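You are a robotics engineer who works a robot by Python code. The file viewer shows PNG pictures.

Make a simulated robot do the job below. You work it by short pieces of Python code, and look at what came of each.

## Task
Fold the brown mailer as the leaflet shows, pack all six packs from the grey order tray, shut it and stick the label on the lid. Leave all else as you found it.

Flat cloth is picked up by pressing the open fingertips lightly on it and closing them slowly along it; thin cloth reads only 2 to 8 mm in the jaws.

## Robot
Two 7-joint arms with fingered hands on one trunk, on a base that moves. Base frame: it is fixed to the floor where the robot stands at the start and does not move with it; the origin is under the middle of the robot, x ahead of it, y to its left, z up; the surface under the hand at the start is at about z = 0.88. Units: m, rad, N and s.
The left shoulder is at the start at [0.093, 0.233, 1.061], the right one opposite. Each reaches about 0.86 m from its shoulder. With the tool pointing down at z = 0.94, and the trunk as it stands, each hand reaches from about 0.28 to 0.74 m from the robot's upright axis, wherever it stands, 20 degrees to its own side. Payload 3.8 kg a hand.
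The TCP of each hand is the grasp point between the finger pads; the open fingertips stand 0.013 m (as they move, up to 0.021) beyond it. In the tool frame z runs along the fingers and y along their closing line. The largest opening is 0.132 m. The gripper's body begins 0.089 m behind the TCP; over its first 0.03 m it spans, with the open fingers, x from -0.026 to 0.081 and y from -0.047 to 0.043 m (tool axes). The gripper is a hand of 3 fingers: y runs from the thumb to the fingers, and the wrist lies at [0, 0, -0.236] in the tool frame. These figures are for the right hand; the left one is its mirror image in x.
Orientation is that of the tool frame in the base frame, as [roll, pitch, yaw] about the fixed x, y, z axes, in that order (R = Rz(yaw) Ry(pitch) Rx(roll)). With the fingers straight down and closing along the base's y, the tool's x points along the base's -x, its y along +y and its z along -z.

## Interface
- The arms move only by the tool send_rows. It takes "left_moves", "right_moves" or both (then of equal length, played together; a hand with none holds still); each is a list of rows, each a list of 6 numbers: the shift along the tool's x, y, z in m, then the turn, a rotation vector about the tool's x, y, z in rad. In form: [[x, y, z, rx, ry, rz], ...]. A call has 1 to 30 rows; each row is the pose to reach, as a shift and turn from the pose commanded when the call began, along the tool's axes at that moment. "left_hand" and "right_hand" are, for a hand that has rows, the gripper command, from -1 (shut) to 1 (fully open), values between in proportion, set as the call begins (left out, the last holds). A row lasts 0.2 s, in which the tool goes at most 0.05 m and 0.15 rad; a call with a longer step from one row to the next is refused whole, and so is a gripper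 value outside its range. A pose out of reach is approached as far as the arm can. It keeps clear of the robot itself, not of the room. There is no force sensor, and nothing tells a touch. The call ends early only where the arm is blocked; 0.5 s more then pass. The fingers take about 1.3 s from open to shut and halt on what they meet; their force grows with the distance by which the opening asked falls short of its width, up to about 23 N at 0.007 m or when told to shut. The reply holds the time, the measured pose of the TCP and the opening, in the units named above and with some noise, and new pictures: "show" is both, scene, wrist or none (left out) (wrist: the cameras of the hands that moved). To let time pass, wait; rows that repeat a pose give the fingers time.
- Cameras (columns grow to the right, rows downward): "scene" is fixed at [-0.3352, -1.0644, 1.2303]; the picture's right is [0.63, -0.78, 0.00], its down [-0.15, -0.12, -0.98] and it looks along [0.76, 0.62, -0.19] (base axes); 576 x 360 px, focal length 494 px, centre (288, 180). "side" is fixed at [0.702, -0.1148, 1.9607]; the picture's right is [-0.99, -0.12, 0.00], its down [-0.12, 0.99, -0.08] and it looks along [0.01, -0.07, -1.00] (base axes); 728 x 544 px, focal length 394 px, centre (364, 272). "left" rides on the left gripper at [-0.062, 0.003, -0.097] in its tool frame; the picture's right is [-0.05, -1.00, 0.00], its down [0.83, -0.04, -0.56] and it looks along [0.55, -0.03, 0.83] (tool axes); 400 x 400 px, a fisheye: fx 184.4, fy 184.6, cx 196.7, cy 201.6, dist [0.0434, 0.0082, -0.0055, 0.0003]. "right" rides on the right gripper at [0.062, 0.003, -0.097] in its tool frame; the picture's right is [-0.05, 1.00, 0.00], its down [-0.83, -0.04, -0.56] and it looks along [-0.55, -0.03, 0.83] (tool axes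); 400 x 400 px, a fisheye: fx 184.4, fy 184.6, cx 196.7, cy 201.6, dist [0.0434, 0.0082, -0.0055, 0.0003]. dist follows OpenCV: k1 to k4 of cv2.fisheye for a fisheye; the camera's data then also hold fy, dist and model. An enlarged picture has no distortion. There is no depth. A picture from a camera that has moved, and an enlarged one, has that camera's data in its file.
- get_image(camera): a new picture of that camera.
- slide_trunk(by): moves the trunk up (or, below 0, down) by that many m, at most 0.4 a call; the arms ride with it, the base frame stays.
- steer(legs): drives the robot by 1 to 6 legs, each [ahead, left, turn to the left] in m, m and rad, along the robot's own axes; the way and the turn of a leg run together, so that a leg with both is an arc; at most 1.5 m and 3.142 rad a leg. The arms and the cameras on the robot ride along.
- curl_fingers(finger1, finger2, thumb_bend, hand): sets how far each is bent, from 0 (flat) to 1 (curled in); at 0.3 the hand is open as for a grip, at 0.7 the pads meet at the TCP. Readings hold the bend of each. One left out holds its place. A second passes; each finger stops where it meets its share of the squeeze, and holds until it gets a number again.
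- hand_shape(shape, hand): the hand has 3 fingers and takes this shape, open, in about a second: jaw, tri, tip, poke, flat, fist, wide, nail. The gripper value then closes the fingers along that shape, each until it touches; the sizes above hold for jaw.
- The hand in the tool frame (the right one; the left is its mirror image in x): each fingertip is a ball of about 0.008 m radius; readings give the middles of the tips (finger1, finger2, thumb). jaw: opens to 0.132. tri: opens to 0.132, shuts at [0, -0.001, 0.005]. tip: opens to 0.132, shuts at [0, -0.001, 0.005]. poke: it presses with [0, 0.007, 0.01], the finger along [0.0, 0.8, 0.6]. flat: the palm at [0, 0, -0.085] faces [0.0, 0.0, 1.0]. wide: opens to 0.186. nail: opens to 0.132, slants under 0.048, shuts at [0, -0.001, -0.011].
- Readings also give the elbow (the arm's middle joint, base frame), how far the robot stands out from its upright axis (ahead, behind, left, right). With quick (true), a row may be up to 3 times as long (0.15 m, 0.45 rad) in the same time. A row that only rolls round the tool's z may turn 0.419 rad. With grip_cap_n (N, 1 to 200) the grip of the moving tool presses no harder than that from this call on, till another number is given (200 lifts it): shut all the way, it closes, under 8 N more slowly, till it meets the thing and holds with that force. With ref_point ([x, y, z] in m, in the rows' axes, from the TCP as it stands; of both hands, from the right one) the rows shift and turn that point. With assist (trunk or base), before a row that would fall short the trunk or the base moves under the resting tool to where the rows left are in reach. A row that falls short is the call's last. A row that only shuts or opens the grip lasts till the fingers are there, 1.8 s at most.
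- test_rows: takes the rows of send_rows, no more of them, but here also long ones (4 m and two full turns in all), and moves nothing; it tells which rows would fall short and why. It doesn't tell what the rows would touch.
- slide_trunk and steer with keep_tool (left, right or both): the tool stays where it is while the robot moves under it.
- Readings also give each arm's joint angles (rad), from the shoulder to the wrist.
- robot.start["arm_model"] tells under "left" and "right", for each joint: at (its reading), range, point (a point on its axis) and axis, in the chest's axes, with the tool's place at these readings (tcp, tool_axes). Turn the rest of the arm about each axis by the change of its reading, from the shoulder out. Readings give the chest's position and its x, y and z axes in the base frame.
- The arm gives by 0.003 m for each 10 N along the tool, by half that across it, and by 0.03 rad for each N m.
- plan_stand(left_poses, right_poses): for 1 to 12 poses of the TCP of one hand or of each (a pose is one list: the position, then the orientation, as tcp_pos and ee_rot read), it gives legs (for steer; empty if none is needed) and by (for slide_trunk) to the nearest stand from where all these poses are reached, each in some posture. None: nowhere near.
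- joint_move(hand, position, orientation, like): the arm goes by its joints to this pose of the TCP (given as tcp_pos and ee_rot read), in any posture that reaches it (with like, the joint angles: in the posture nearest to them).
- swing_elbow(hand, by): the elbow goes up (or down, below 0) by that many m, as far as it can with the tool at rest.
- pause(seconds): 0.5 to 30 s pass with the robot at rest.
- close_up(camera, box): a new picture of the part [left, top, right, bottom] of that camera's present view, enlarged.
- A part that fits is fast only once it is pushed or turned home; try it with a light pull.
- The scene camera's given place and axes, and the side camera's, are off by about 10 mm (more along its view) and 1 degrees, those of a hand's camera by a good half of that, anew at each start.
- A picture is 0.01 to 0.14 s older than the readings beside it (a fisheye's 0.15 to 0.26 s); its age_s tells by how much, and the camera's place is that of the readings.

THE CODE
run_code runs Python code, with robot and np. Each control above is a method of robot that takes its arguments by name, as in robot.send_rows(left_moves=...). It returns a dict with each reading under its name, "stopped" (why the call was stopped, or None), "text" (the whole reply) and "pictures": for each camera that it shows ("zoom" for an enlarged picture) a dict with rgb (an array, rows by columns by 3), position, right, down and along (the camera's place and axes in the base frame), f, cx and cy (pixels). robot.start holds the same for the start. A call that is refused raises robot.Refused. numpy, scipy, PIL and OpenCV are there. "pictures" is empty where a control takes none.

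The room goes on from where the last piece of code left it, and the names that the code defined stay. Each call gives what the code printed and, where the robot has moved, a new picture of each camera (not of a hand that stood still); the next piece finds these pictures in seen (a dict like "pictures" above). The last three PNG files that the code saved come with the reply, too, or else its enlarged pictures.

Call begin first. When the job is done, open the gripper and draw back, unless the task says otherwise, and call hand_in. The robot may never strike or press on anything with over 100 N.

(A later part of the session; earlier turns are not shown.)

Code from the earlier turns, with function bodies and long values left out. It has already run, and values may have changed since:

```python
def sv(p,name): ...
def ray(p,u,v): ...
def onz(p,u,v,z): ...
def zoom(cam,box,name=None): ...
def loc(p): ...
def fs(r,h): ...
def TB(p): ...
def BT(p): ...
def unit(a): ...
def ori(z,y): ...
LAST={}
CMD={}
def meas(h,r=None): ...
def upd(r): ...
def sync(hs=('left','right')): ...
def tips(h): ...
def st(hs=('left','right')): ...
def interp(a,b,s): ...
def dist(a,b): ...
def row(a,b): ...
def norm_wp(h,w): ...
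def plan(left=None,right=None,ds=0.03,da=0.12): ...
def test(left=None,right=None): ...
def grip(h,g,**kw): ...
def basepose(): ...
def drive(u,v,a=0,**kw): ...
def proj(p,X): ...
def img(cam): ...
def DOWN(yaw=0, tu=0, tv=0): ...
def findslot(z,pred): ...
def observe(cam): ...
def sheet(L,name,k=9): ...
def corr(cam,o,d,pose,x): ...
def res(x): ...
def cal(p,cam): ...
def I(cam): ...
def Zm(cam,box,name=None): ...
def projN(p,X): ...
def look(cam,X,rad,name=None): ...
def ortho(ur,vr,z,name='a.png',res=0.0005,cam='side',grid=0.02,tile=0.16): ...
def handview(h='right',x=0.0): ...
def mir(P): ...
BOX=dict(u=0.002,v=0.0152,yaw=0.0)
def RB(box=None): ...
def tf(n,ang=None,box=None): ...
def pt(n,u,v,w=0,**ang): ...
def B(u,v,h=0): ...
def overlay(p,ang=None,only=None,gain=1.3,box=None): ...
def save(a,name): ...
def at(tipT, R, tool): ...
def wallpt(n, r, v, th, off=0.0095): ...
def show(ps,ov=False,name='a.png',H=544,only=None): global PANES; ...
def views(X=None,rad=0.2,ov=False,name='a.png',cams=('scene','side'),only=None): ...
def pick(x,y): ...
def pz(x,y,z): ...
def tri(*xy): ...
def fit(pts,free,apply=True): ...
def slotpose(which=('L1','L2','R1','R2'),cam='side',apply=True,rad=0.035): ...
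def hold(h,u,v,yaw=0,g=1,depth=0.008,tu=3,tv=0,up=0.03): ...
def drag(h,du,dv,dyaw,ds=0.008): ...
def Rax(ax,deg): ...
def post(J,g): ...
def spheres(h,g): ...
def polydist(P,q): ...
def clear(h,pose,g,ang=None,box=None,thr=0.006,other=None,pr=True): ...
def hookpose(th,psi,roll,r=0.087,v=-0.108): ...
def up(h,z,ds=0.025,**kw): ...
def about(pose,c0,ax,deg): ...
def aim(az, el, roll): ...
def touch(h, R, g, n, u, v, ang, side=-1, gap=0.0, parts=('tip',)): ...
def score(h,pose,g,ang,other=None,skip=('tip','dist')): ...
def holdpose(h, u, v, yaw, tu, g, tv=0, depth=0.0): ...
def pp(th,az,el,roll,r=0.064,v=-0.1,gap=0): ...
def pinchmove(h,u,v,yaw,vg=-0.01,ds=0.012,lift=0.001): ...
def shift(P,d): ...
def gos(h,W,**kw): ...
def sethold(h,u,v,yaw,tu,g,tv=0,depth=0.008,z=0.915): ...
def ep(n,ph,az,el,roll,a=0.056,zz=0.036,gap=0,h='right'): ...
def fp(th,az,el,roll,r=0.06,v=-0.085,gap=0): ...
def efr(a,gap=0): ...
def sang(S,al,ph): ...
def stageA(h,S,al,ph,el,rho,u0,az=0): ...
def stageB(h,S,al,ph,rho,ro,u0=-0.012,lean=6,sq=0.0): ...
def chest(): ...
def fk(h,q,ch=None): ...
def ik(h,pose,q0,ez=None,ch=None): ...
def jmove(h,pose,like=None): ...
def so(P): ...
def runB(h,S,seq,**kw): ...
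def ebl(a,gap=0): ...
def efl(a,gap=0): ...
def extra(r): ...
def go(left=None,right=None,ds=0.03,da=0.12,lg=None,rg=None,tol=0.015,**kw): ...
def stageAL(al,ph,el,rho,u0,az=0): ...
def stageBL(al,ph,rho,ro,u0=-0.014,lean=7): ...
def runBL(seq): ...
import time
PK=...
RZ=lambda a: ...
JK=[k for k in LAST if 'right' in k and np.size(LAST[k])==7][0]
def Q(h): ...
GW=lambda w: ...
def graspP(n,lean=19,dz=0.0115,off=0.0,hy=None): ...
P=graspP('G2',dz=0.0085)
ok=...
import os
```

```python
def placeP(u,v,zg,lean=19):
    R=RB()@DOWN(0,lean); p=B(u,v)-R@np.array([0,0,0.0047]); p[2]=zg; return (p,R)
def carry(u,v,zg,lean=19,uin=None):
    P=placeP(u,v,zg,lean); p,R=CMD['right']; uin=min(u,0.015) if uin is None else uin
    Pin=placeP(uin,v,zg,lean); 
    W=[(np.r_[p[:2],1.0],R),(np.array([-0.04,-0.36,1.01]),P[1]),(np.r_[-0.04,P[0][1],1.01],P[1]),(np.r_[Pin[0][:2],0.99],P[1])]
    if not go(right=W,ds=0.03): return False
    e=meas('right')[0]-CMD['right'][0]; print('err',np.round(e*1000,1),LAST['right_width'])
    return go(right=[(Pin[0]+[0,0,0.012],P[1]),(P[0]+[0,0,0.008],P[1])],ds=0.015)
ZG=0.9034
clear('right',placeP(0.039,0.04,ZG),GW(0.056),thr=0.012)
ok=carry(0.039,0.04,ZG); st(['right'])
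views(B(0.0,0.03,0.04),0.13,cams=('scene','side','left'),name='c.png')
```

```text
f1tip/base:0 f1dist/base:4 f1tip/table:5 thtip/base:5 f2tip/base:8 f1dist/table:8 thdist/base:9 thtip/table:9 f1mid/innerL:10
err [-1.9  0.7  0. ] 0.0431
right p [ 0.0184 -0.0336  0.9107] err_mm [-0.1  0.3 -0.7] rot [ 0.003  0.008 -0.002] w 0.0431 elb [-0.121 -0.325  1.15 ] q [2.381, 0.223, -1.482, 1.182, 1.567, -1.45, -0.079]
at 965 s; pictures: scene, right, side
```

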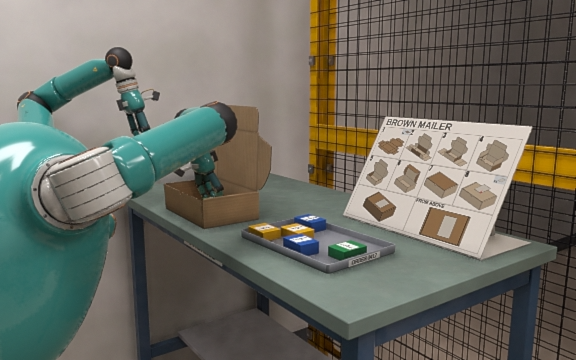

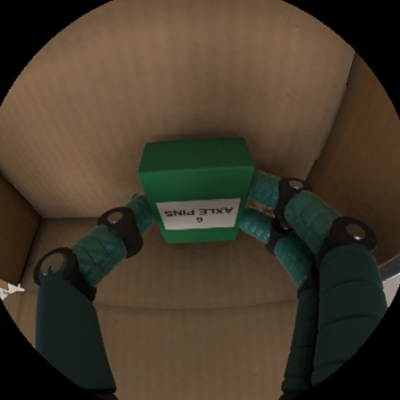

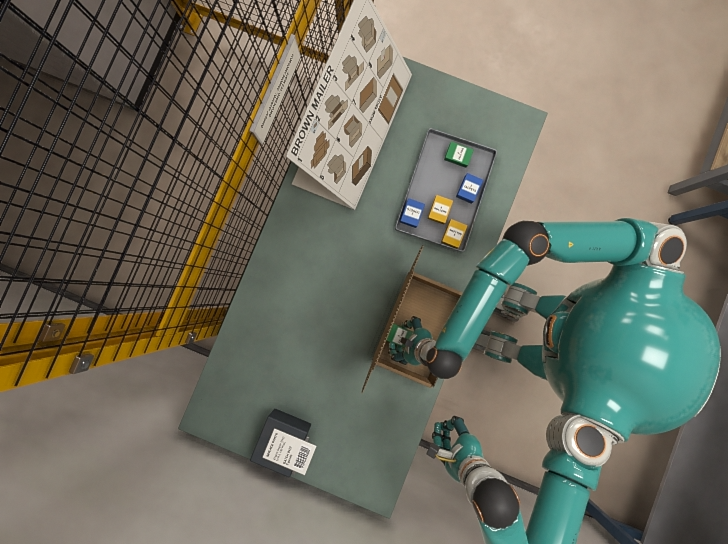

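```python
def curl(h,f=None,t=None,wait=0.8):
    a=dict(hand=h)
    if f is not None: a['finger1']=f; a['finger2']=f
    if t is not None: a['thumb_bend']=t
    upd(robot.curl_fingers(**a))
    if wait: upd(robot.pause(seconds=wait))
    fs(LAST,h)
P=placeP(0.039,0.039,ZG+0.002)
ok=go(right=P,ds=0.004); st(['right'])
curl('right',f=0.41); curl('right',t=0.735,wait=1.2); st(['right'])
views(B(0.0,0.03,0.04),0.13,cams=('right','left'),name='d1.png'); time.sleep(0.3)
```

```text
right p [ 0.0179 -0.0345  0.9037] err_mm [-0.6  0.5 -1.7] rot [-0.002 -0.001 -0.002] w 0.0432 elb [-0.121 -0.328  1.149] q [2.374, 0.223, -1.491, 1.194, 1.555, -1.447, -0.068]
right [0.41, 0.41, 0.57] [[0.0118, 0.0548, 0.0053], [-0.0118, 0.0566, 0.0048], [-0.0008, -0.0308, 0.0041]] 0.0717 None
right [0.41, 0.41, 0.7] [[0.0127, 0.0558, 0.0054], [-0.0118, 0.0566, 0.0048], [-0.0001, -0.0056, 0.0039]] 0.049 None
right p [ 0.0184 -0.0356  0.905 ] err_mm [-0.  -0.6 -0.4] rot [-0.002 -0.001 -0.002] w 0.049 elb [-0.122 -0.33   1.146] q [2.374, 0.223, -1.491, 1.194, 1.555, -1.447, -0.068]
at 970 s; pictures: scene, right, side, d1.png
```

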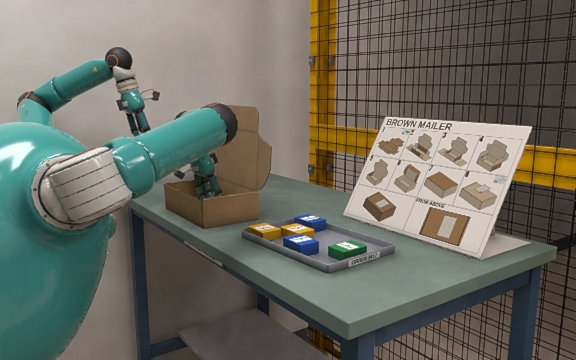

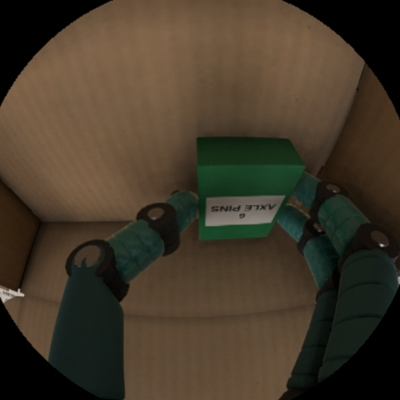

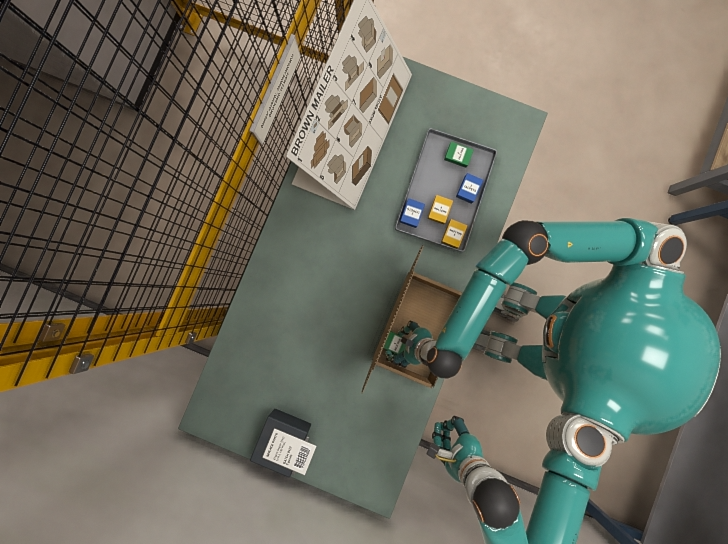

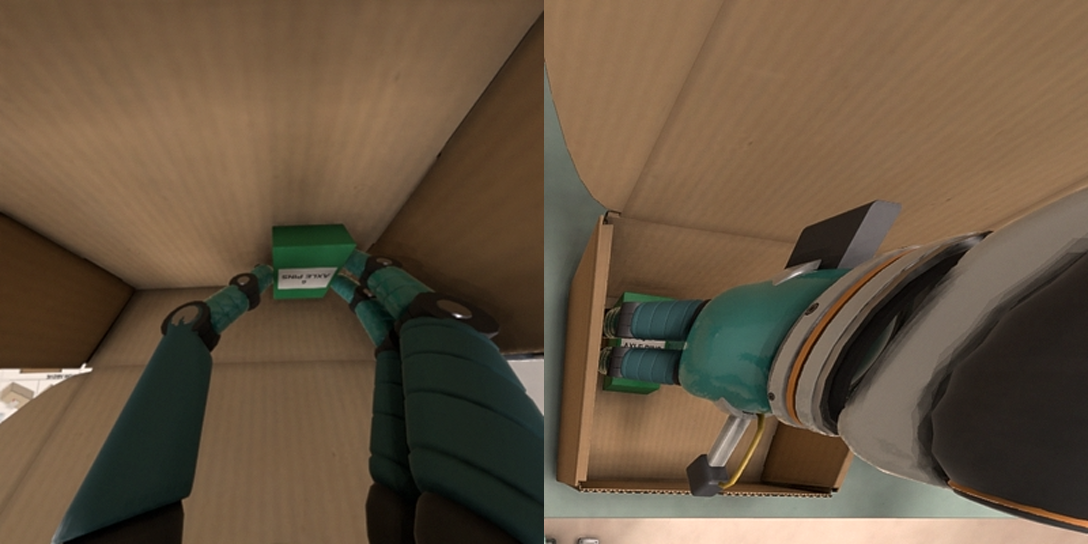

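```python
def leave(dv=0.0):
    p,R=CMD['right']; ub=(RB().T@(p-B(0,0)))[0]; du=min(0,0.0-ub)
    W=[(p+RB()@np.array([0,dv,0.003]),R),(p+RB()@np.array([max(du,-0.01),dv,0.035]),R),(np.r_[(p+RB()@np.array([du,0,0]))[:2],1.0],R),(np.array([-0.04,-0.2,1.01]),R),(np.array([-0.04,-0.36,1.01]),R)]
    return go(right=W[:2],ds=0.012) and go(right=W[2:],ds=0.035)
curl('right',t=0.6,wait=0.3)
ok=leave(0.0015); st(['right'])
for hy,tu in ((0,0),(-90,0),(-45,0)):
  for X in ([0.0436,-0.3926,0.925],[-0.016,-0.345,0.925],[-0.009,-0.476,0.925]):
    P=(np.array(X),DOWN(hy,tu)); q,d,e=ik('right',P,Q('right'),ez=1.2); print(hy,np.round(q,2),np.round(d,4),e)
views(B(0.0,0.0,0.04),0.17,cams=('side','left'),name='d2.png',ov=True); time.sleep(0.3)
```

```text
Traceback (most recent call last):
  File "code106", line 6, in <module>
    curl('right',t=0.6,wait=0.3)
    ~~~~^^^^^^^^^^^^^^^^^^^^^^^^
  File "code105", line 7, in curl
    if wait: upd(robot.pause(seconds=wait))
                 ~~~~~~~~~~~^^^^^^^^^^^^^^
Refused: 0.3 is not a number from 0.5 to 30
at 972 s; pictures: scene, right, side
```

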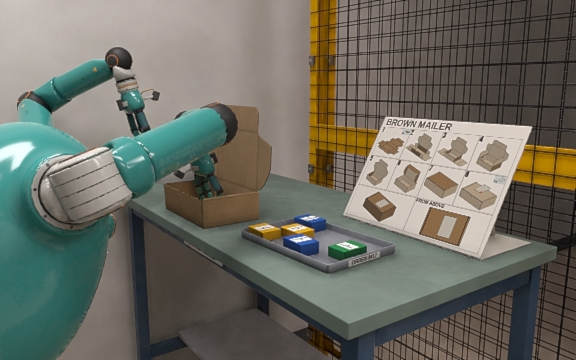

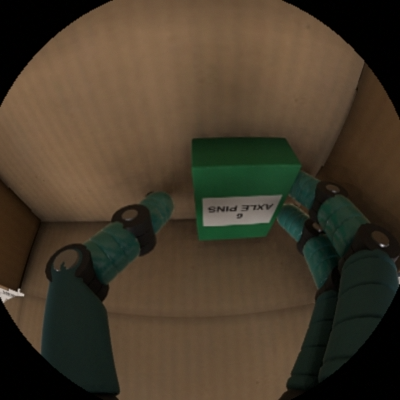

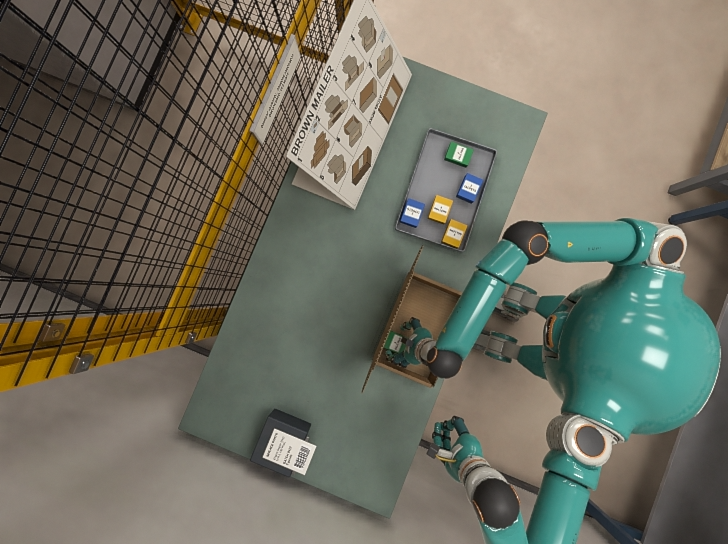

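```python
ok=leave(0.0015); st(['right'])
for hy,tu in ((0,0),(-90,0),(-45,0)):
  for X in ([0.0436,-0.3926,0.925],[-0.016,-0.345,0.925],[-0.009,-0.476,0.925]):
    P=(np.array(X),DOWN(hy,tu)); q,d,e=ik('right',P,Q('right'),ez=1.2); print(hy,np.round(q,2),np.round(d,4),e)
views(B(0.0,0.0,0.04),0.17,cams=('side','left'),name='d2.png',ov=True); time.sleep(0.3)
```

```text
right p [-0.0406 -0.36    1.0095] err_mm [-0.6 -0.  -0.5] rot [-0.001 -0.001  0.001] w 0.0677 elb [-0.191 -0.649  1.2  ] q [2.361, 1.302, -1.311, 2.159, 1.742, -1.583, -0.164]
0 [ 2.41  1.15 -1.79  1.65  1.98 -1.4  -0.66] [0. 0.] [-0.1591 -0.6091  1.1999]
0 [ 2.4   1.14 -1.68  1.87  1.95 -1.4  -0.4 ] [0. 0.] [-0.1571 -0.6058  1.2   ]
0 [ 2.48  1.45 -1.88  1.89  1.94 -1.4  -0.72] [0. 0.] [-0.2235 -0.6808  1.1999]
-90 [ 2.41  1.15 -1.79  1.64  1.98 -1.4   0.91] [0. 0.] [-0.1591 -0.609   1.2   ]
-90 [ 2.4   1.14 -1.68  1.87  1.95 -1.4   1.17] [0. 0.] [-0.1571 -0.6058  1.2   ]
-90 [ 2.48  1.45 -1.88  1.89  1.94 -1.4   0.86] [0. 0.] [-0.2235 -0.6807  1.1999]
-45 [ 2.41  1.15 -1.79  1.64  1.98 -1.4   0.12] [0. 0.] [-0.1591 -0.609   1.2   ]
-45 [ 2.4   1.14 -1.68  1.87  1.95 -1.4   0.38] [0. 0.] [-0.1571 -0.6058  1.2   ]
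-45 [ 2.48  1.45 -1.88  1.89  1.94 -1.4   0.07] [0. 0.] [-0.2235 -0.6808  1.1999]
at 976 s; pictures: scene, right, side, d2.png
```

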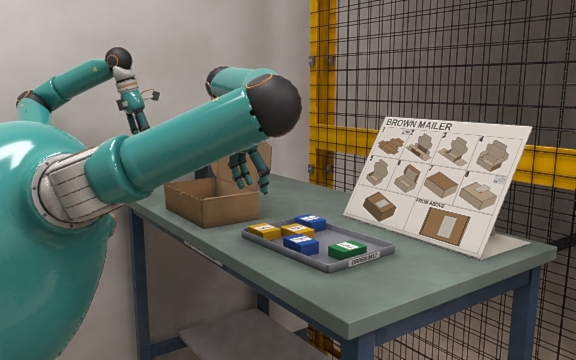

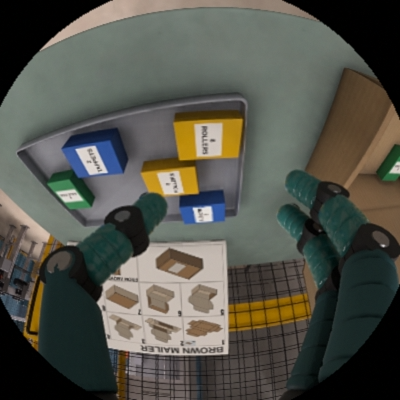

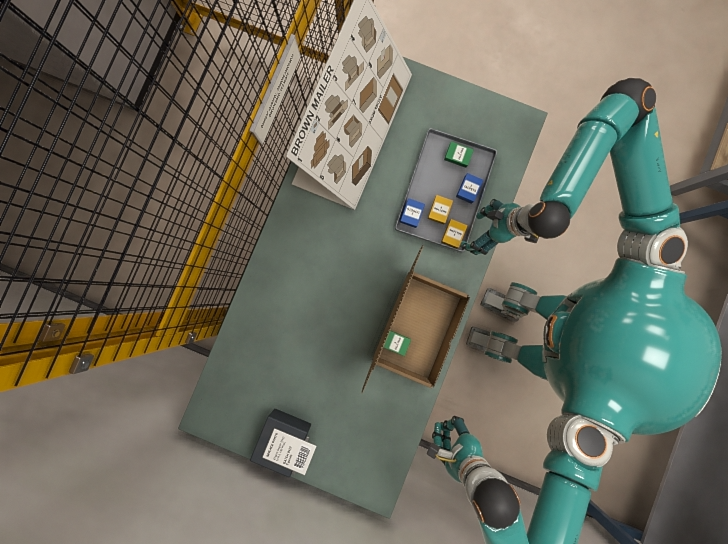

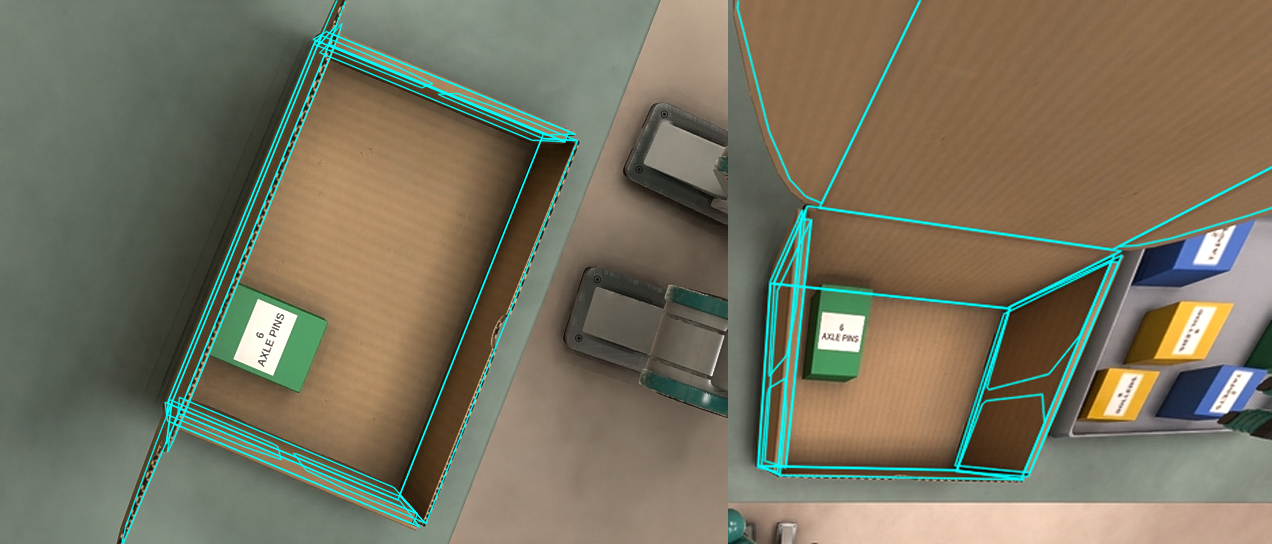

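```python
def topdrag(n,to,hy=-90,press=0.003,dyaw=0):
    u,v,zt,yaw=PK[n]; R=DOWN(hy,0); z=zt+0.0125-press; p=CMD['right'][0]
    if not go(right=[(np.r_[p[:2],max(p[2],0.95)],CMD['right'][1]),(np.array([u,v,0.95]),R)],rg=GW(0.008)): return False
    if not go(right=(np.array([u,v,z+0.008]),R),ds=0.015): return False
    e=meas('right')[0]-CMD['right'][0]
    if not go(right=(np.array([u,v,z]),R),ds=0.004): return False
    st(['right']); R2=DOWN(hy+dyaw,0)
    if not go(right=(np.array([to[0],to[1],z]),R2),ds=0.01,da=0.06): return False
    st(['right']); PK[n][:2]=list(to); PK[n][3]+=dyaw
    return go(right=(np.array([to[0],to[1],0.955]),R2),ds=0.015)
ok=topdrag('Y2',(0.078,-0.462))
def traylook(name,z=0.91):
    go(right=(np.array([-0.12,-0.46,1.03]),RZ(-45)@DOWN(0,10)),ds=0.04)
    ortho((-0.08,0.17),(-0.64,-0.26),z,name,res=0.0004); time.sleep(0.3)
if ok: traylook('d3.png')
```

```text
right p [ 0.0448 -0.3927  0.9198] err_mm [ 1.2 -0.1  0.8] rot [ 0.    -0.002  0.002] w 0.008 elb [-0.15  -0.618  1.158] q [2.206, 1.159, -1.504, 1.646, 1.848, -1.534, 0.96]
right p [ 0.078  -0.4627  0.9158] err_mm [ 0.  -0.7 -3.2] rot [ 0.    -0.001  0.002] w 0.0086 elb [-0.163 -0.64   1.155] q [2.183, 1.232, -1.536, 1.497, 1.843, -1.546, 0.735]
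at 987 s; pictures: scene, right, side, d3.png
```

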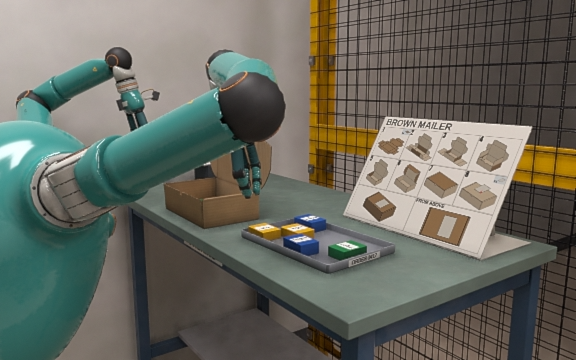

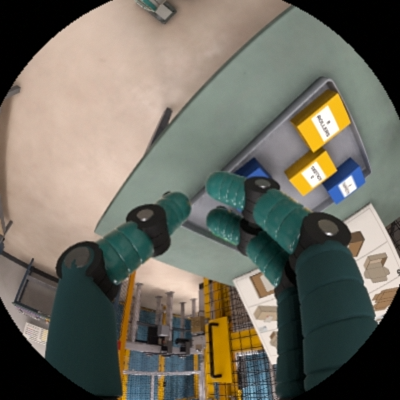

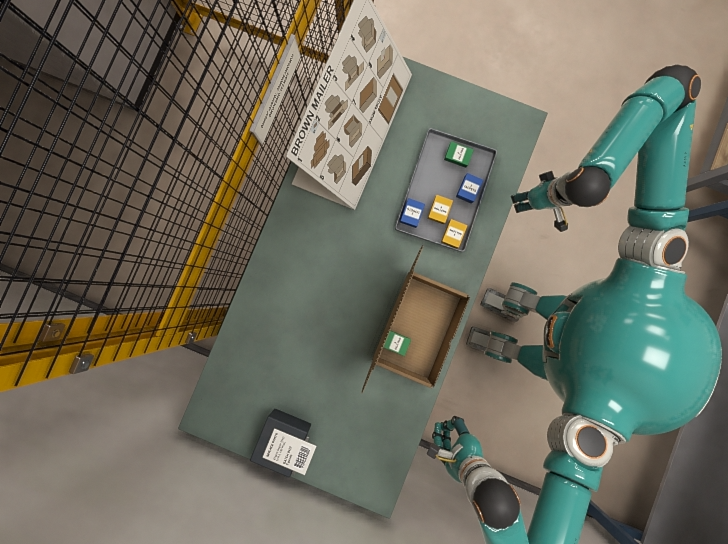

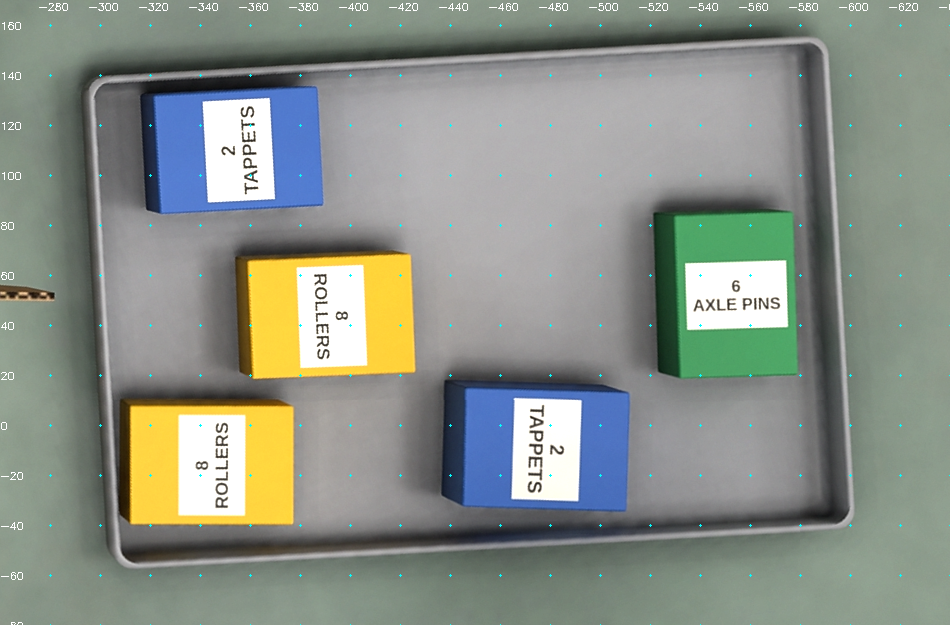

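```python
PK['Y2']=[0.0436,-0.3926,0.9095,1.9]
def descend(P,h='right',ds=0.012):
    # down to P, with a correction of the arm's sag
    if not go(**{h:(P[0]+[0,0,0.02],P[1])},ds=0.02): return False
    e=meas(h)[0]-CMD[h][0]; e=np.clip(e,-0.003,0.003)
    return go(**{h:(P[0]-e*[0.7,0.7,0]+[0,0,0.001],P[1])},ds=0.007)
def restage(n,to,yaw2,dz=0.010,lean=5,w=0.078,hy=None,lift=0.012,off=0):
    u,v,zt,yaw=PK[n]; hy=yaw if hy is None else hy; P=graspP(n,lean,dz,hy=hy,off=off); p=CMD['right'][0]
    if not go(right=[(np.r_[p[:2],max(p[2],0.96)],CMD['right'][1]),(np.r_[P[0][:2],0.96],P[1])],rg=GW(w),grip_cap_n=12): return False
    if not descend(P): return False
    st(['right']); grip('right',-1); fs(LAST,'right')
    if LAST['right_width']<0.04: return False
    p,R=CMD['right']; c=np.array([u,v,0]); Qz=RZ(yaw2-yaw); p2=np.array([to[0],to[1],0])+Qz@(p-c)
    if not go(right=[(p+[0,0,lift],R),(p2+[0,0,lift],Qz@R),(p2+[0,0,0.001],Qz@R)],ds=0.015,da=0.1): return False
    fs(LAST,'right'); grip('right',GW(LAST['right_width']+0.014)); PK[n]=[to[0],to[1],zt,yaw2]
    return up('right',0.95,ds=0.015)
def pickS(n,lean=19,dz=0.009,w=0.064,hy=None):
    P=graspP(n,lean,dz,hy=hy); p=CMD['right'][0]
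    if not go(right=[(np.r_[p[:2],max(p[2],0.95)],CMD['right'][1]),(np.r_[P[0][:2],0.95],P[1])],rg=GW(w),grip_cap_n=12): return None
    if not descend(P): return None
    st(['right']); grip('right',-1); fs(LAST,'right'); zg=meas('right')[0][2]
    if not 0.04<LAST['right_width']<0.05: return None
    if not up('right',0.95,ds=0.015): return None
    return zg
ok=restage('Y2',(0.076,-0.46),0)
if ok:
    ZG=pickS('Y2'); print(ZG)
views(CMD['right'][0],0.09,cams=('scene','right'),name='d4.png'); time.sleep(0.3)
```

```text
right p [ 0.044  -0.3947  0.9036] err_mm [-0.4 -1.6 -1.6] rot [-0.002 -0.002 -0.002] w 0.077 elb [-0.155 -0.634  1.141] q [2.133, 1.201, -1.426, 1.756, 1.731, -1.496, -0.569]
right [0.51, 0.51, 0.52] [[0.0113, 0.0392, 0.0044], [-0.0116, 0.039, 0.0052], [0.0001, -0.0392, 0.0033]] 0.061 None
right [0.51, 0.51, 0.52] [[0.0113, 0.0392, 0.0044], [-0.0116, 0.039, 0.0052], [0.0001, -0.0392, 0.0033]] 0.0606 None
right p [ 0.0761 -0.458   0.905 ] err_mm [-0.4 -0.1 -0.9] rot [0.002 0.003 0.003] w 0.0636 elb [-0.133 -0.597  1.148] q [2.211, 1.065, -1.588, 1.501, 1.646, -1.73, 0.881]
right [0.57, 0.56, 0.57] [[0.0119, 0.0306, 0.0049], [-0.0112, 0.0309, 0.005], [0.0002, -0.0299, 0.0042]] 0.0431 None
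0.9051
at 1005 s; pictures: scene, right, side, d4.png
```

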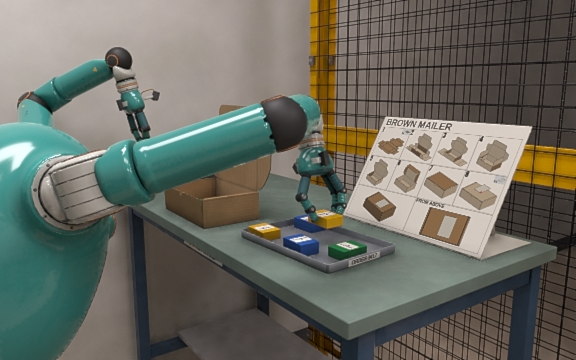

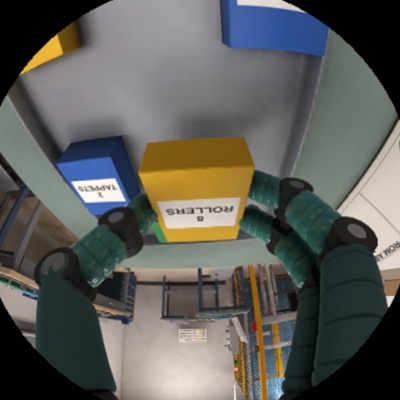

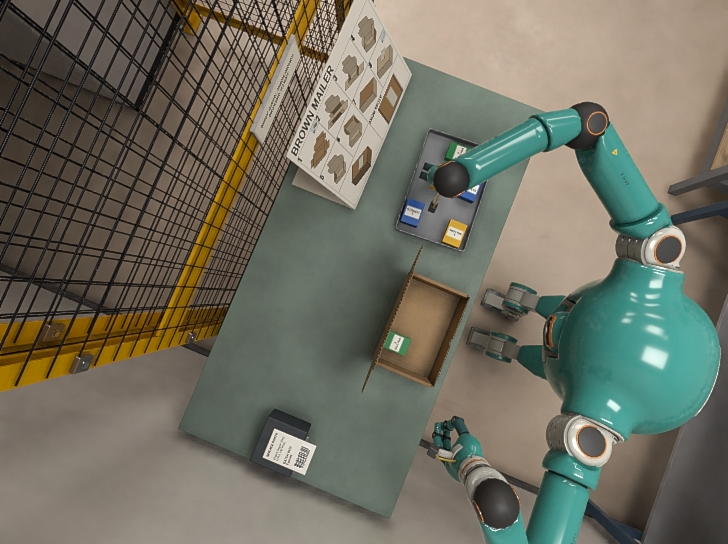

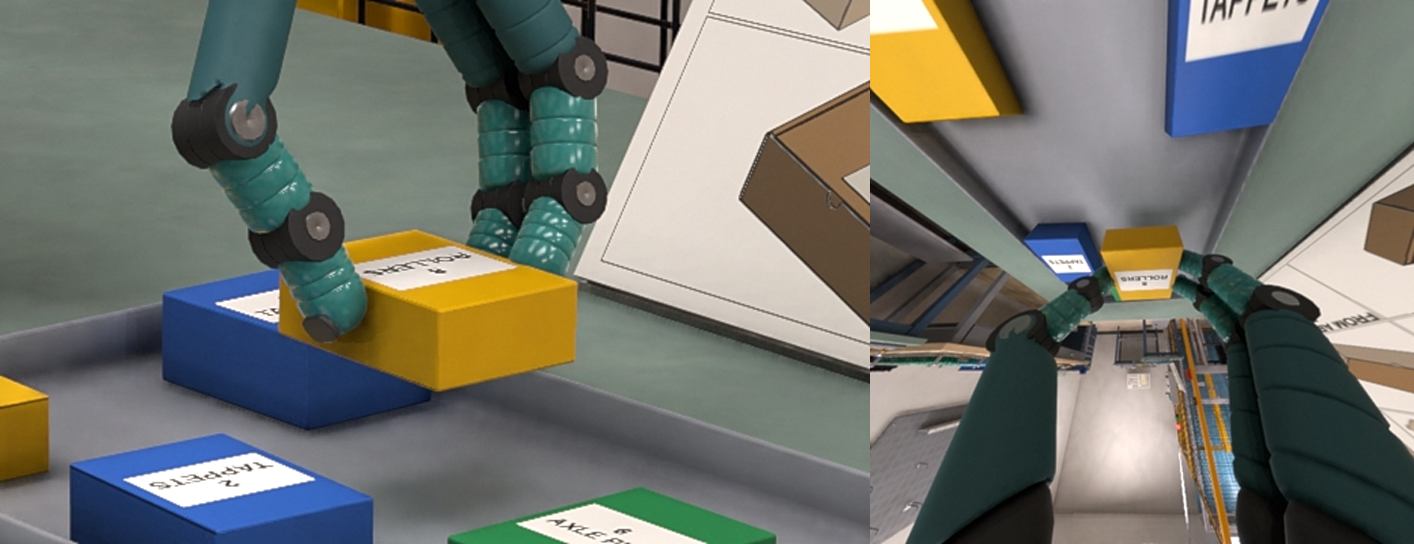

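```python
def put(u,v,zg,side,lean=19):
    if not carry(u,v,zg,lean): return False
    P=placeP(u,v,zg+0.002,lean)
    if not go(right=P,ds=0.004): return False
    st(['right'])
    if side>0:
        curl('right',f=0.41,wait=0.5); curl('right',t=0.72,wait=1.2); curl('right',t=0.6,wait=0.5)
    elif side<0:
        curl('right',t=0.40,wait=0.5); curl('right',f=0.715,wait=1.2); curl('right',f=0.6,wait=0.5)
    else:
        grip('right',GW(0.051)); fs(LAST,'right')
    return leave(0.0015*side)
ok=put(0.040,-0.042,ZG,-1); st(['right'])
views(B(0.0,0.0,0.04),0.17,cams=('side','left'),name='d5.png'); time.sleep(0.3)
```

```text
err [-0.6 -0.1 -1.2] 0.043
right p [ 0.0184 -0.1169  0.9071] err_mm [-0.6 -1.   0. ] rot [ 0.002  0.004 -0.002] w 0.043 elb [-0.1   -0.411  1.166] q [2.351, 0.496, -1.52, 1.536, 1.553, -1.415, 0.005]
right [0.57, 0.56, 0.41] [[0.0119, 0.0306, 0.0049], [-0.0123, 0.0307, 0.005], [-0.0001, -0.0609, 0.0043]] 0.0766 None
right [0.62, 0.62, 0.41] [[0.0119, 0.0203, 0.0079], [-0.0119, 0.0208, 0.0072], [-0.0001, -0.0609, 0.0043]] 0.067 None
right [0.6, 0.6, 0.41] [[0.0119, 0.0236, 0.0054], [-0.0125, 0.0245, 0.0054], [-0.0001, -0.0609, 0.0043]] 0.0714 None
right p [-0.0403 -0.3604  1.0081] err_mm [-0.3 -0.4 -1.9] rot [ 0.002  0.001 -0.001] w 0.0715 elb [-0.191 -0.649  1.199] q [2.363, 1.3, -1.323, 2.159, 1.742, -1.574, -0.161]
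at 1023 s; pictures: scene, right, side, d5.png
```

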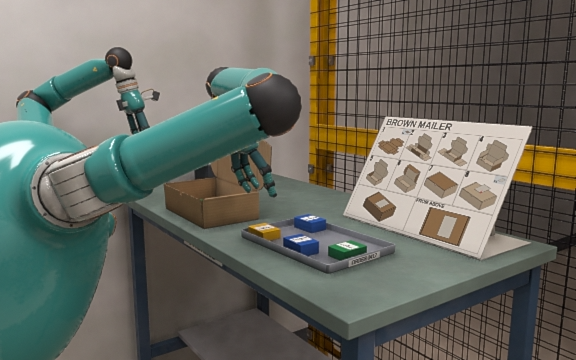

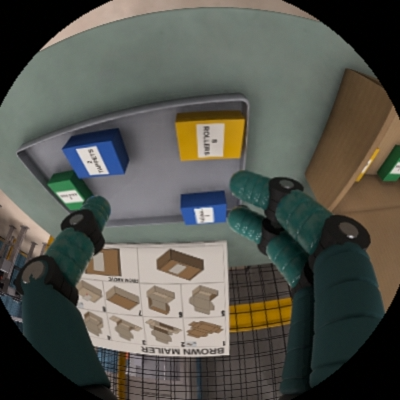

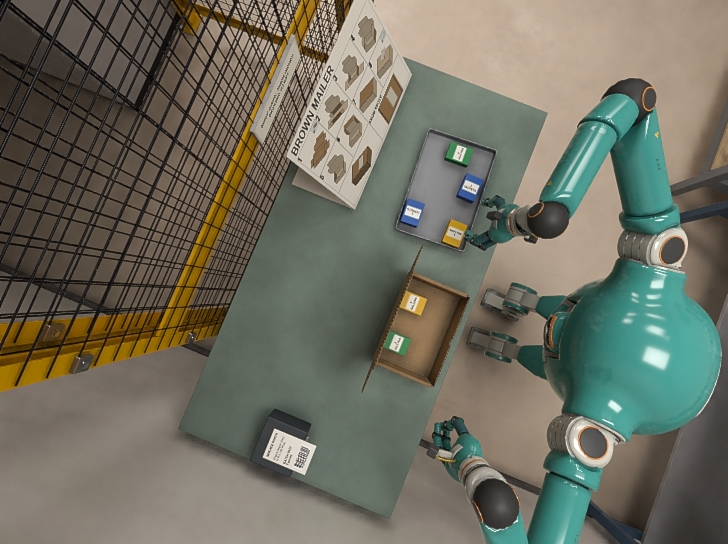

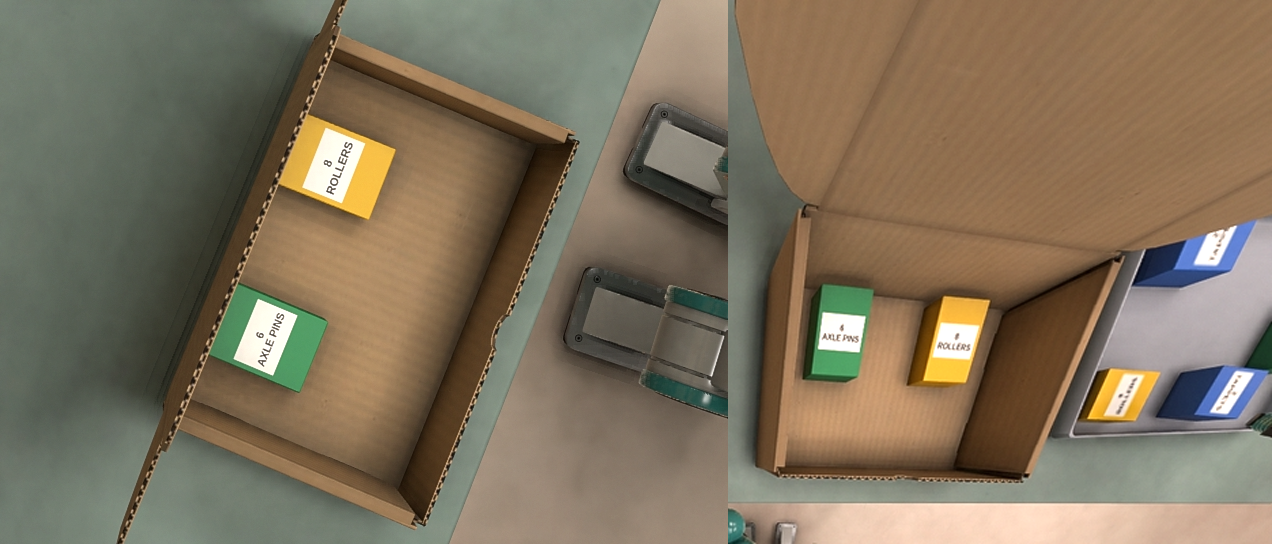

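```python
def bl(X): return np.round(RB().T@(np.array(X)-B(0,0)),4)
print('Y',bl(pz(395,149,0.911)),bl(pz(370,219,0.911)),'G',bl(pz(327,320,0.9095)),bl(pz(301,390,0.9095)))
curl('right',f=0.70,t=0.42,wait=0.8)
P0=placeP(0.040,-0.022,0.907); P1=placeP(0.040,-0.0445,0.907); Pin=placeP(0.02,-0.022,0.935)
clear('right',P1,(-1,GW(0.095)),thr=0.008)
ok=go(right=[(np.r_[-0.04,P0[0][1],1.01],P0[1]),(np.r_[Pin[0][:2],0.99],P0[1]),Pin])
ok=ok and go(right=[(P0[0]+[0,0,0.02],P0[1]),P0],ds=0.01) and go(right=P1,ds=0.005)
st(['right']); fs(LAST,'right')
ok=ok and go(right=placeP(0.040,-0.038,0.907),ds=0.005) and leave()
views(B(0.0,0.0,0.04),0.17,cams=('side','left'),name='d6.png'); time.sleep(0.3)
```

```text
Y [ 0.0088 -0.0778  0.0275] [ 0.0069 -0.0316  0.0275] G [0.008  0.0364 0.026 ] [0.0067 0.0823 0.026 ]
right [0.7, 0.7, 0.43] [[0.0122, 0.0085, 0.0048], [-0.012, 0.0081, 0.0056], [0.0001, -0.0554, 0.0045]] 0.0507 None
    f1tip/base:4 thmid/innerR:6 thmid/spineR:6 f1dist/base:7 thdist/innerR:7 thtip/innerR:8
right p [ 0.0173 -0.1187  0.9071] err_mm [-1.6 -0.3  0.1] rot [-0.003 -0.    -0.006] w 0.0501 elb [-0.103 -0.412  1.163] q [2.328, 0.497, -1.504, 1.545, 1.532, -1.428, 0.009]
right [0.7, 0.7, 0.48] [[0.0122, 0.0085, 0.0048], [-0.012, 0.0081, 0.0056], [0.0005, -0.0563, 0.0065]] 0.0501 None
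at 1036 s; pictures: scene, right, side, d6.png
```

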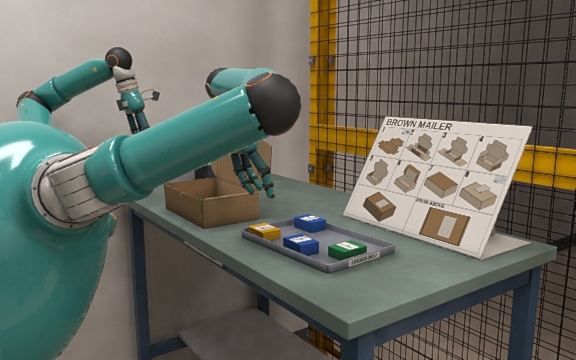

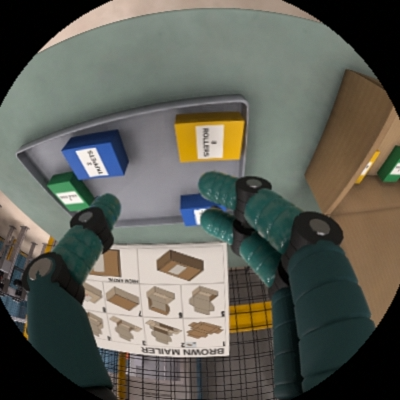

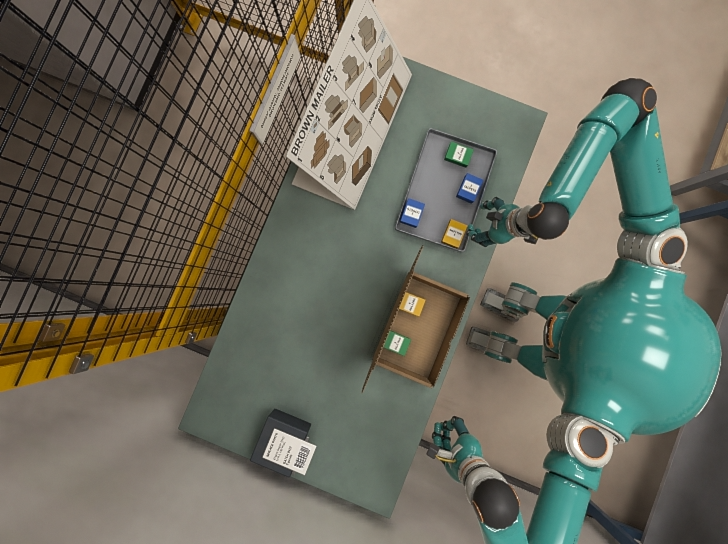

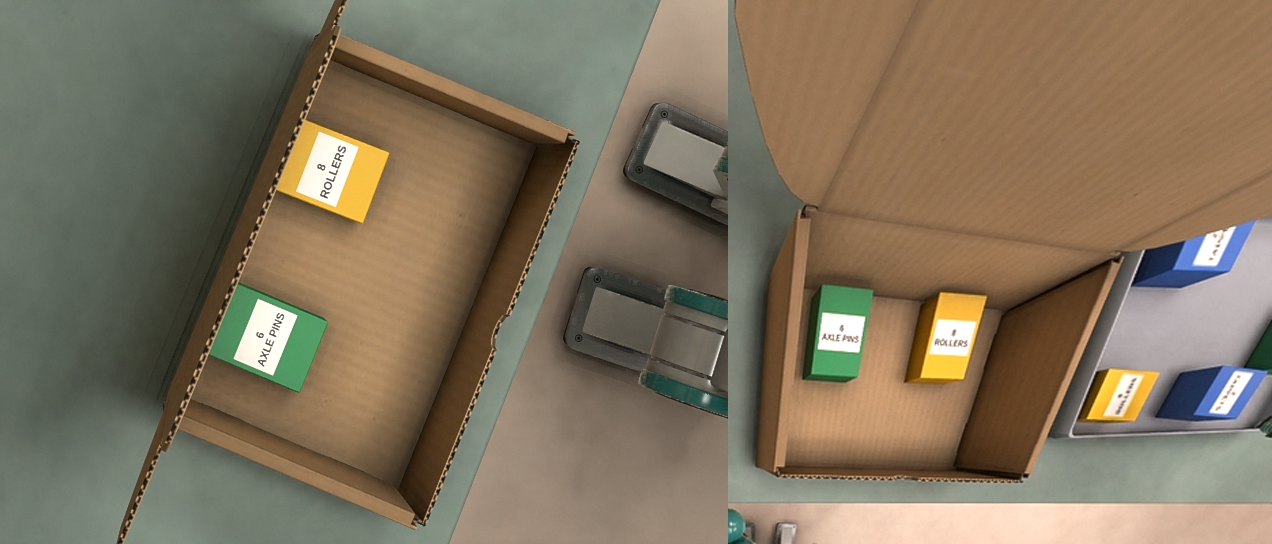

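```python
print('Y',bl(pz(389,153,0.911)),bl(pz(363,222,0.911)))
curl('right',f=0.70,t=0.355,wait=0.8)
P0=placeP(0.041,-0.023,0.907); P1=placeP(0.041,-0.0435,0.907); Pin=placeP(0.02,-0.023,0.935)
clear('right',P1,(-1,GW(0.118)),thr=0.008)
ok=go(right=[(np.r_[-0.04,P0[0][1],1.01],P0[1]),(np.r_[Pin[0][:2],0.99],P0[1]),Pin])
ok=ok and go(right=[(P0[0]+[0,0,0.02],P0[1]),P0],ds=0.01); fs(LAST,'right')
ok=ok and go(right=P1,ds=0.005)
st(['right']); fs(LAST,'right')
ok=ok and go(right=placeP(0.041,-0.039,0.907),ds=0.005) and leave()
views(B(0.0,0.0,0.04),0.17,cams=('side','left'),name='d6.png'); time.sleep(0.3)
```

```text
Y [ 0.0113 -0.0741  0.0275] [ 0.0102 -0.0282  0.0275]
right [0.7, 0.7, 0.35] [[0.0122, 0.0085, 0.0048], [-0.012, 0.0081, 0.0056], [-0.0003, -0.0721, 0.0047]] 0.066 None
    thtip/innerR:-2 thdist/innerR:-2 thtip/earBR:1 thdist/earBR:2 thmid/innerR:2 thtip/sideR:4 f1tip/base:4 thdist/sideR:5 thmid/earBR:5
right [0.7, 0.7, 0.35] [[0.0122, 0.0085, 0.0048], [-0.012, 0.0081, 0.0056], [-0.0003, -0.0721, 0.0047]] 0.066 None
right p [ 0.0182 -0.1181  0.9057] err_mm [-1.8 -0.7 -1.3] rot [ 0.002  0.001 -0.005] w 0.0712 elb [-0.104 -0.413  1.163] q [2.337, 0.496, -1.511, 1.539, 1.541, -1.419, 0.009]
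right [0.7, 0.71, 0.36] [[0.0122, 0.0085, 0.0048], [-0.0117, 0.0062, 0.0032], [0.0, -0.0775, 0.0008]] 0.0712 None
at 1048 s; pictures: scene, right, side, d6.png
```

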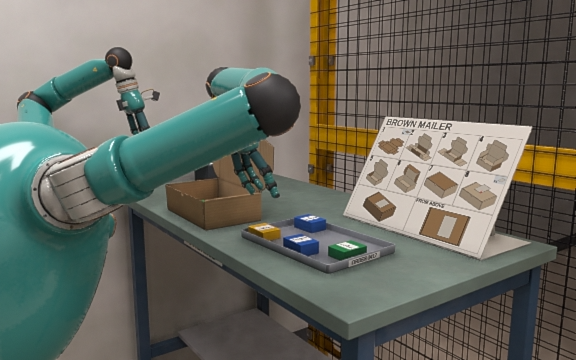

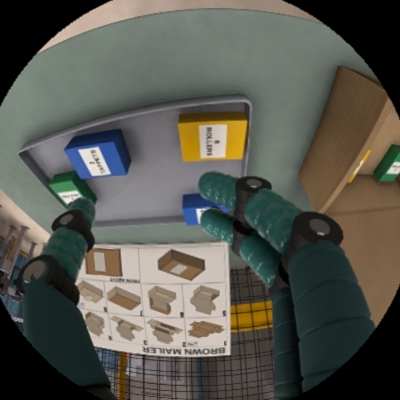

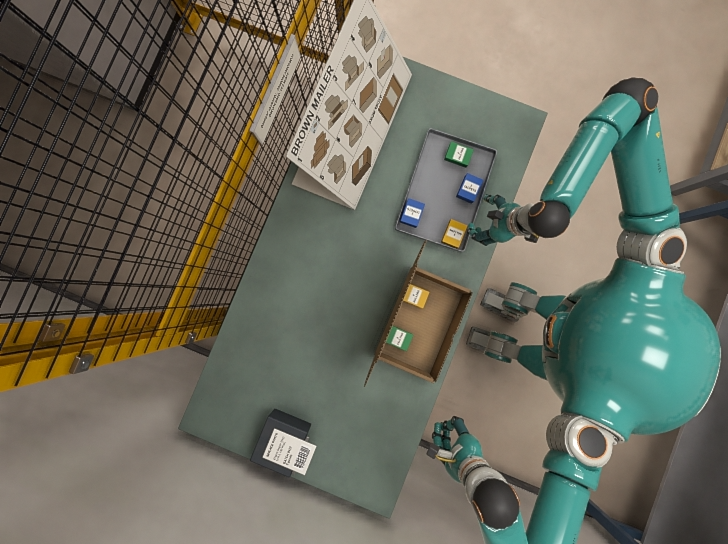

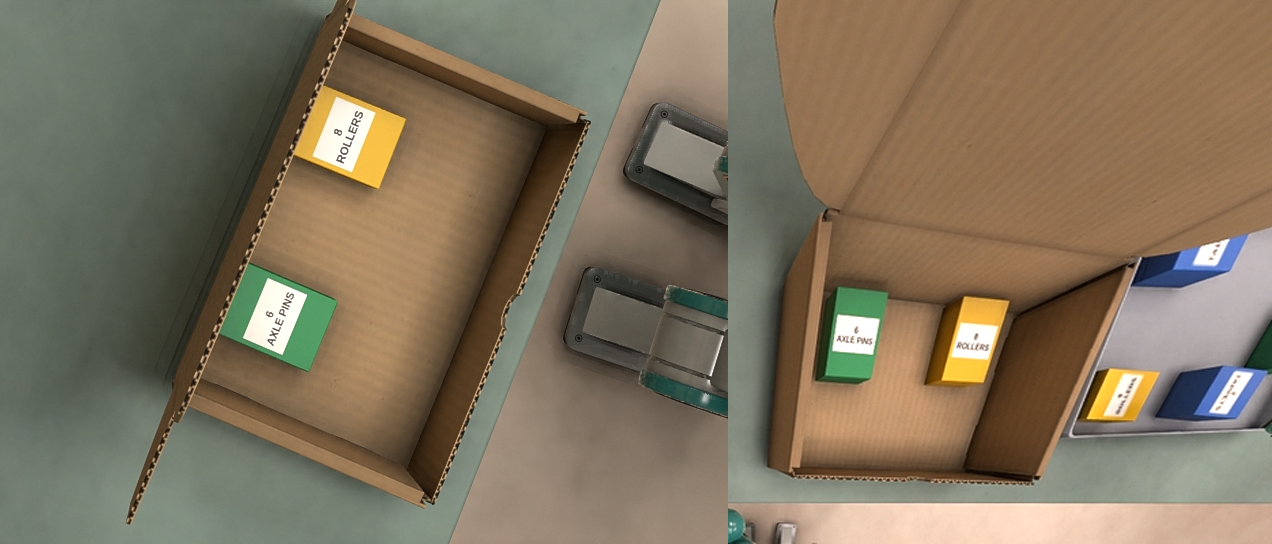

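```python
fit([('front',-0.1505,-0.1215,588,122),('front',-0.1505,0.1215,432,501),('flapL',0.276,0.177,129,522),('base',-0.077,-0.1165,546,125),('base',-0.077,0.1165,409,467)],['u','v','yaw','front','back'])
print('Y',bl(pz(405,117,0.911)),bl(pz(379,188,0.911)),'G',bl(pz(336,300,0.9095)),bl(pz(309,370,0.9095)))
ok=restage('B1',(0.076,-0.46),0,dz=0.012)
if ok:
    ZG=pickS('B1',dz=0.0065); print(ZG)
views(CMD['right'][0],0.09,cams=('scene','right'),name='d4.png'); time.sleep(0.3)
```

```text
{'u': -0.0204, 'v': -0.0878, 'yaw': -0.8515, 'front': 87.0332, 'back': 87.2564} res [1.  0.6 0.1 0.8 0.7]
Y [ 0.0122 -0.0845  0.0275] [ 0.0103 -0.0373  0.0275] G [0.0082 0.037  0.026 ] [0.0071 0.0832 0.026 ]
right p [-0.0103 -0.4768  0.9069] err_mm [-2.  -0.6 -0.8] rot [0.001 0.001 0.   ] w 0.0776 elb [-0.223 -0.704  1.15 ] q [2.103, 1.499, -1.447, 1.99, 1.751, -1.464, -0.578]
right [0.52, 0.52, 0.51] [[0.0113, 0.0381, 0.0049], [-0.0124, 0.0383, 0.0056], [0.0001, -0.0397, 0.004]] 0.0606 None
right [0.52, 0.52, 0.51] [[0.0113, 0.0381, 0.0049], [-0.0124, 0.0383, 0.0056], [0.0001, -0.0397, 0.004]] 0.0605 None
right p [ 0.0756 -0.4579  0.911 ] err_mm [-1.3  0.2 -1.9] rot [-0.003 -0.    -0.   ] w 0.0643 elb [-0.137 -0.592  1.159] q [2.236, 1.061, -1.623, 1.499, 1.665, -1.716, 0.883]
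right [0.57, 0.57, 0.57] [[0.0114, 0.0301, 0.005], [-0.0123, 0.0299, 0.0045], [0.0001, -0.03, 0.0035]] 0.0431 None
0.9102
at 1066 s; pictures: scene, right, side, d4.png
```

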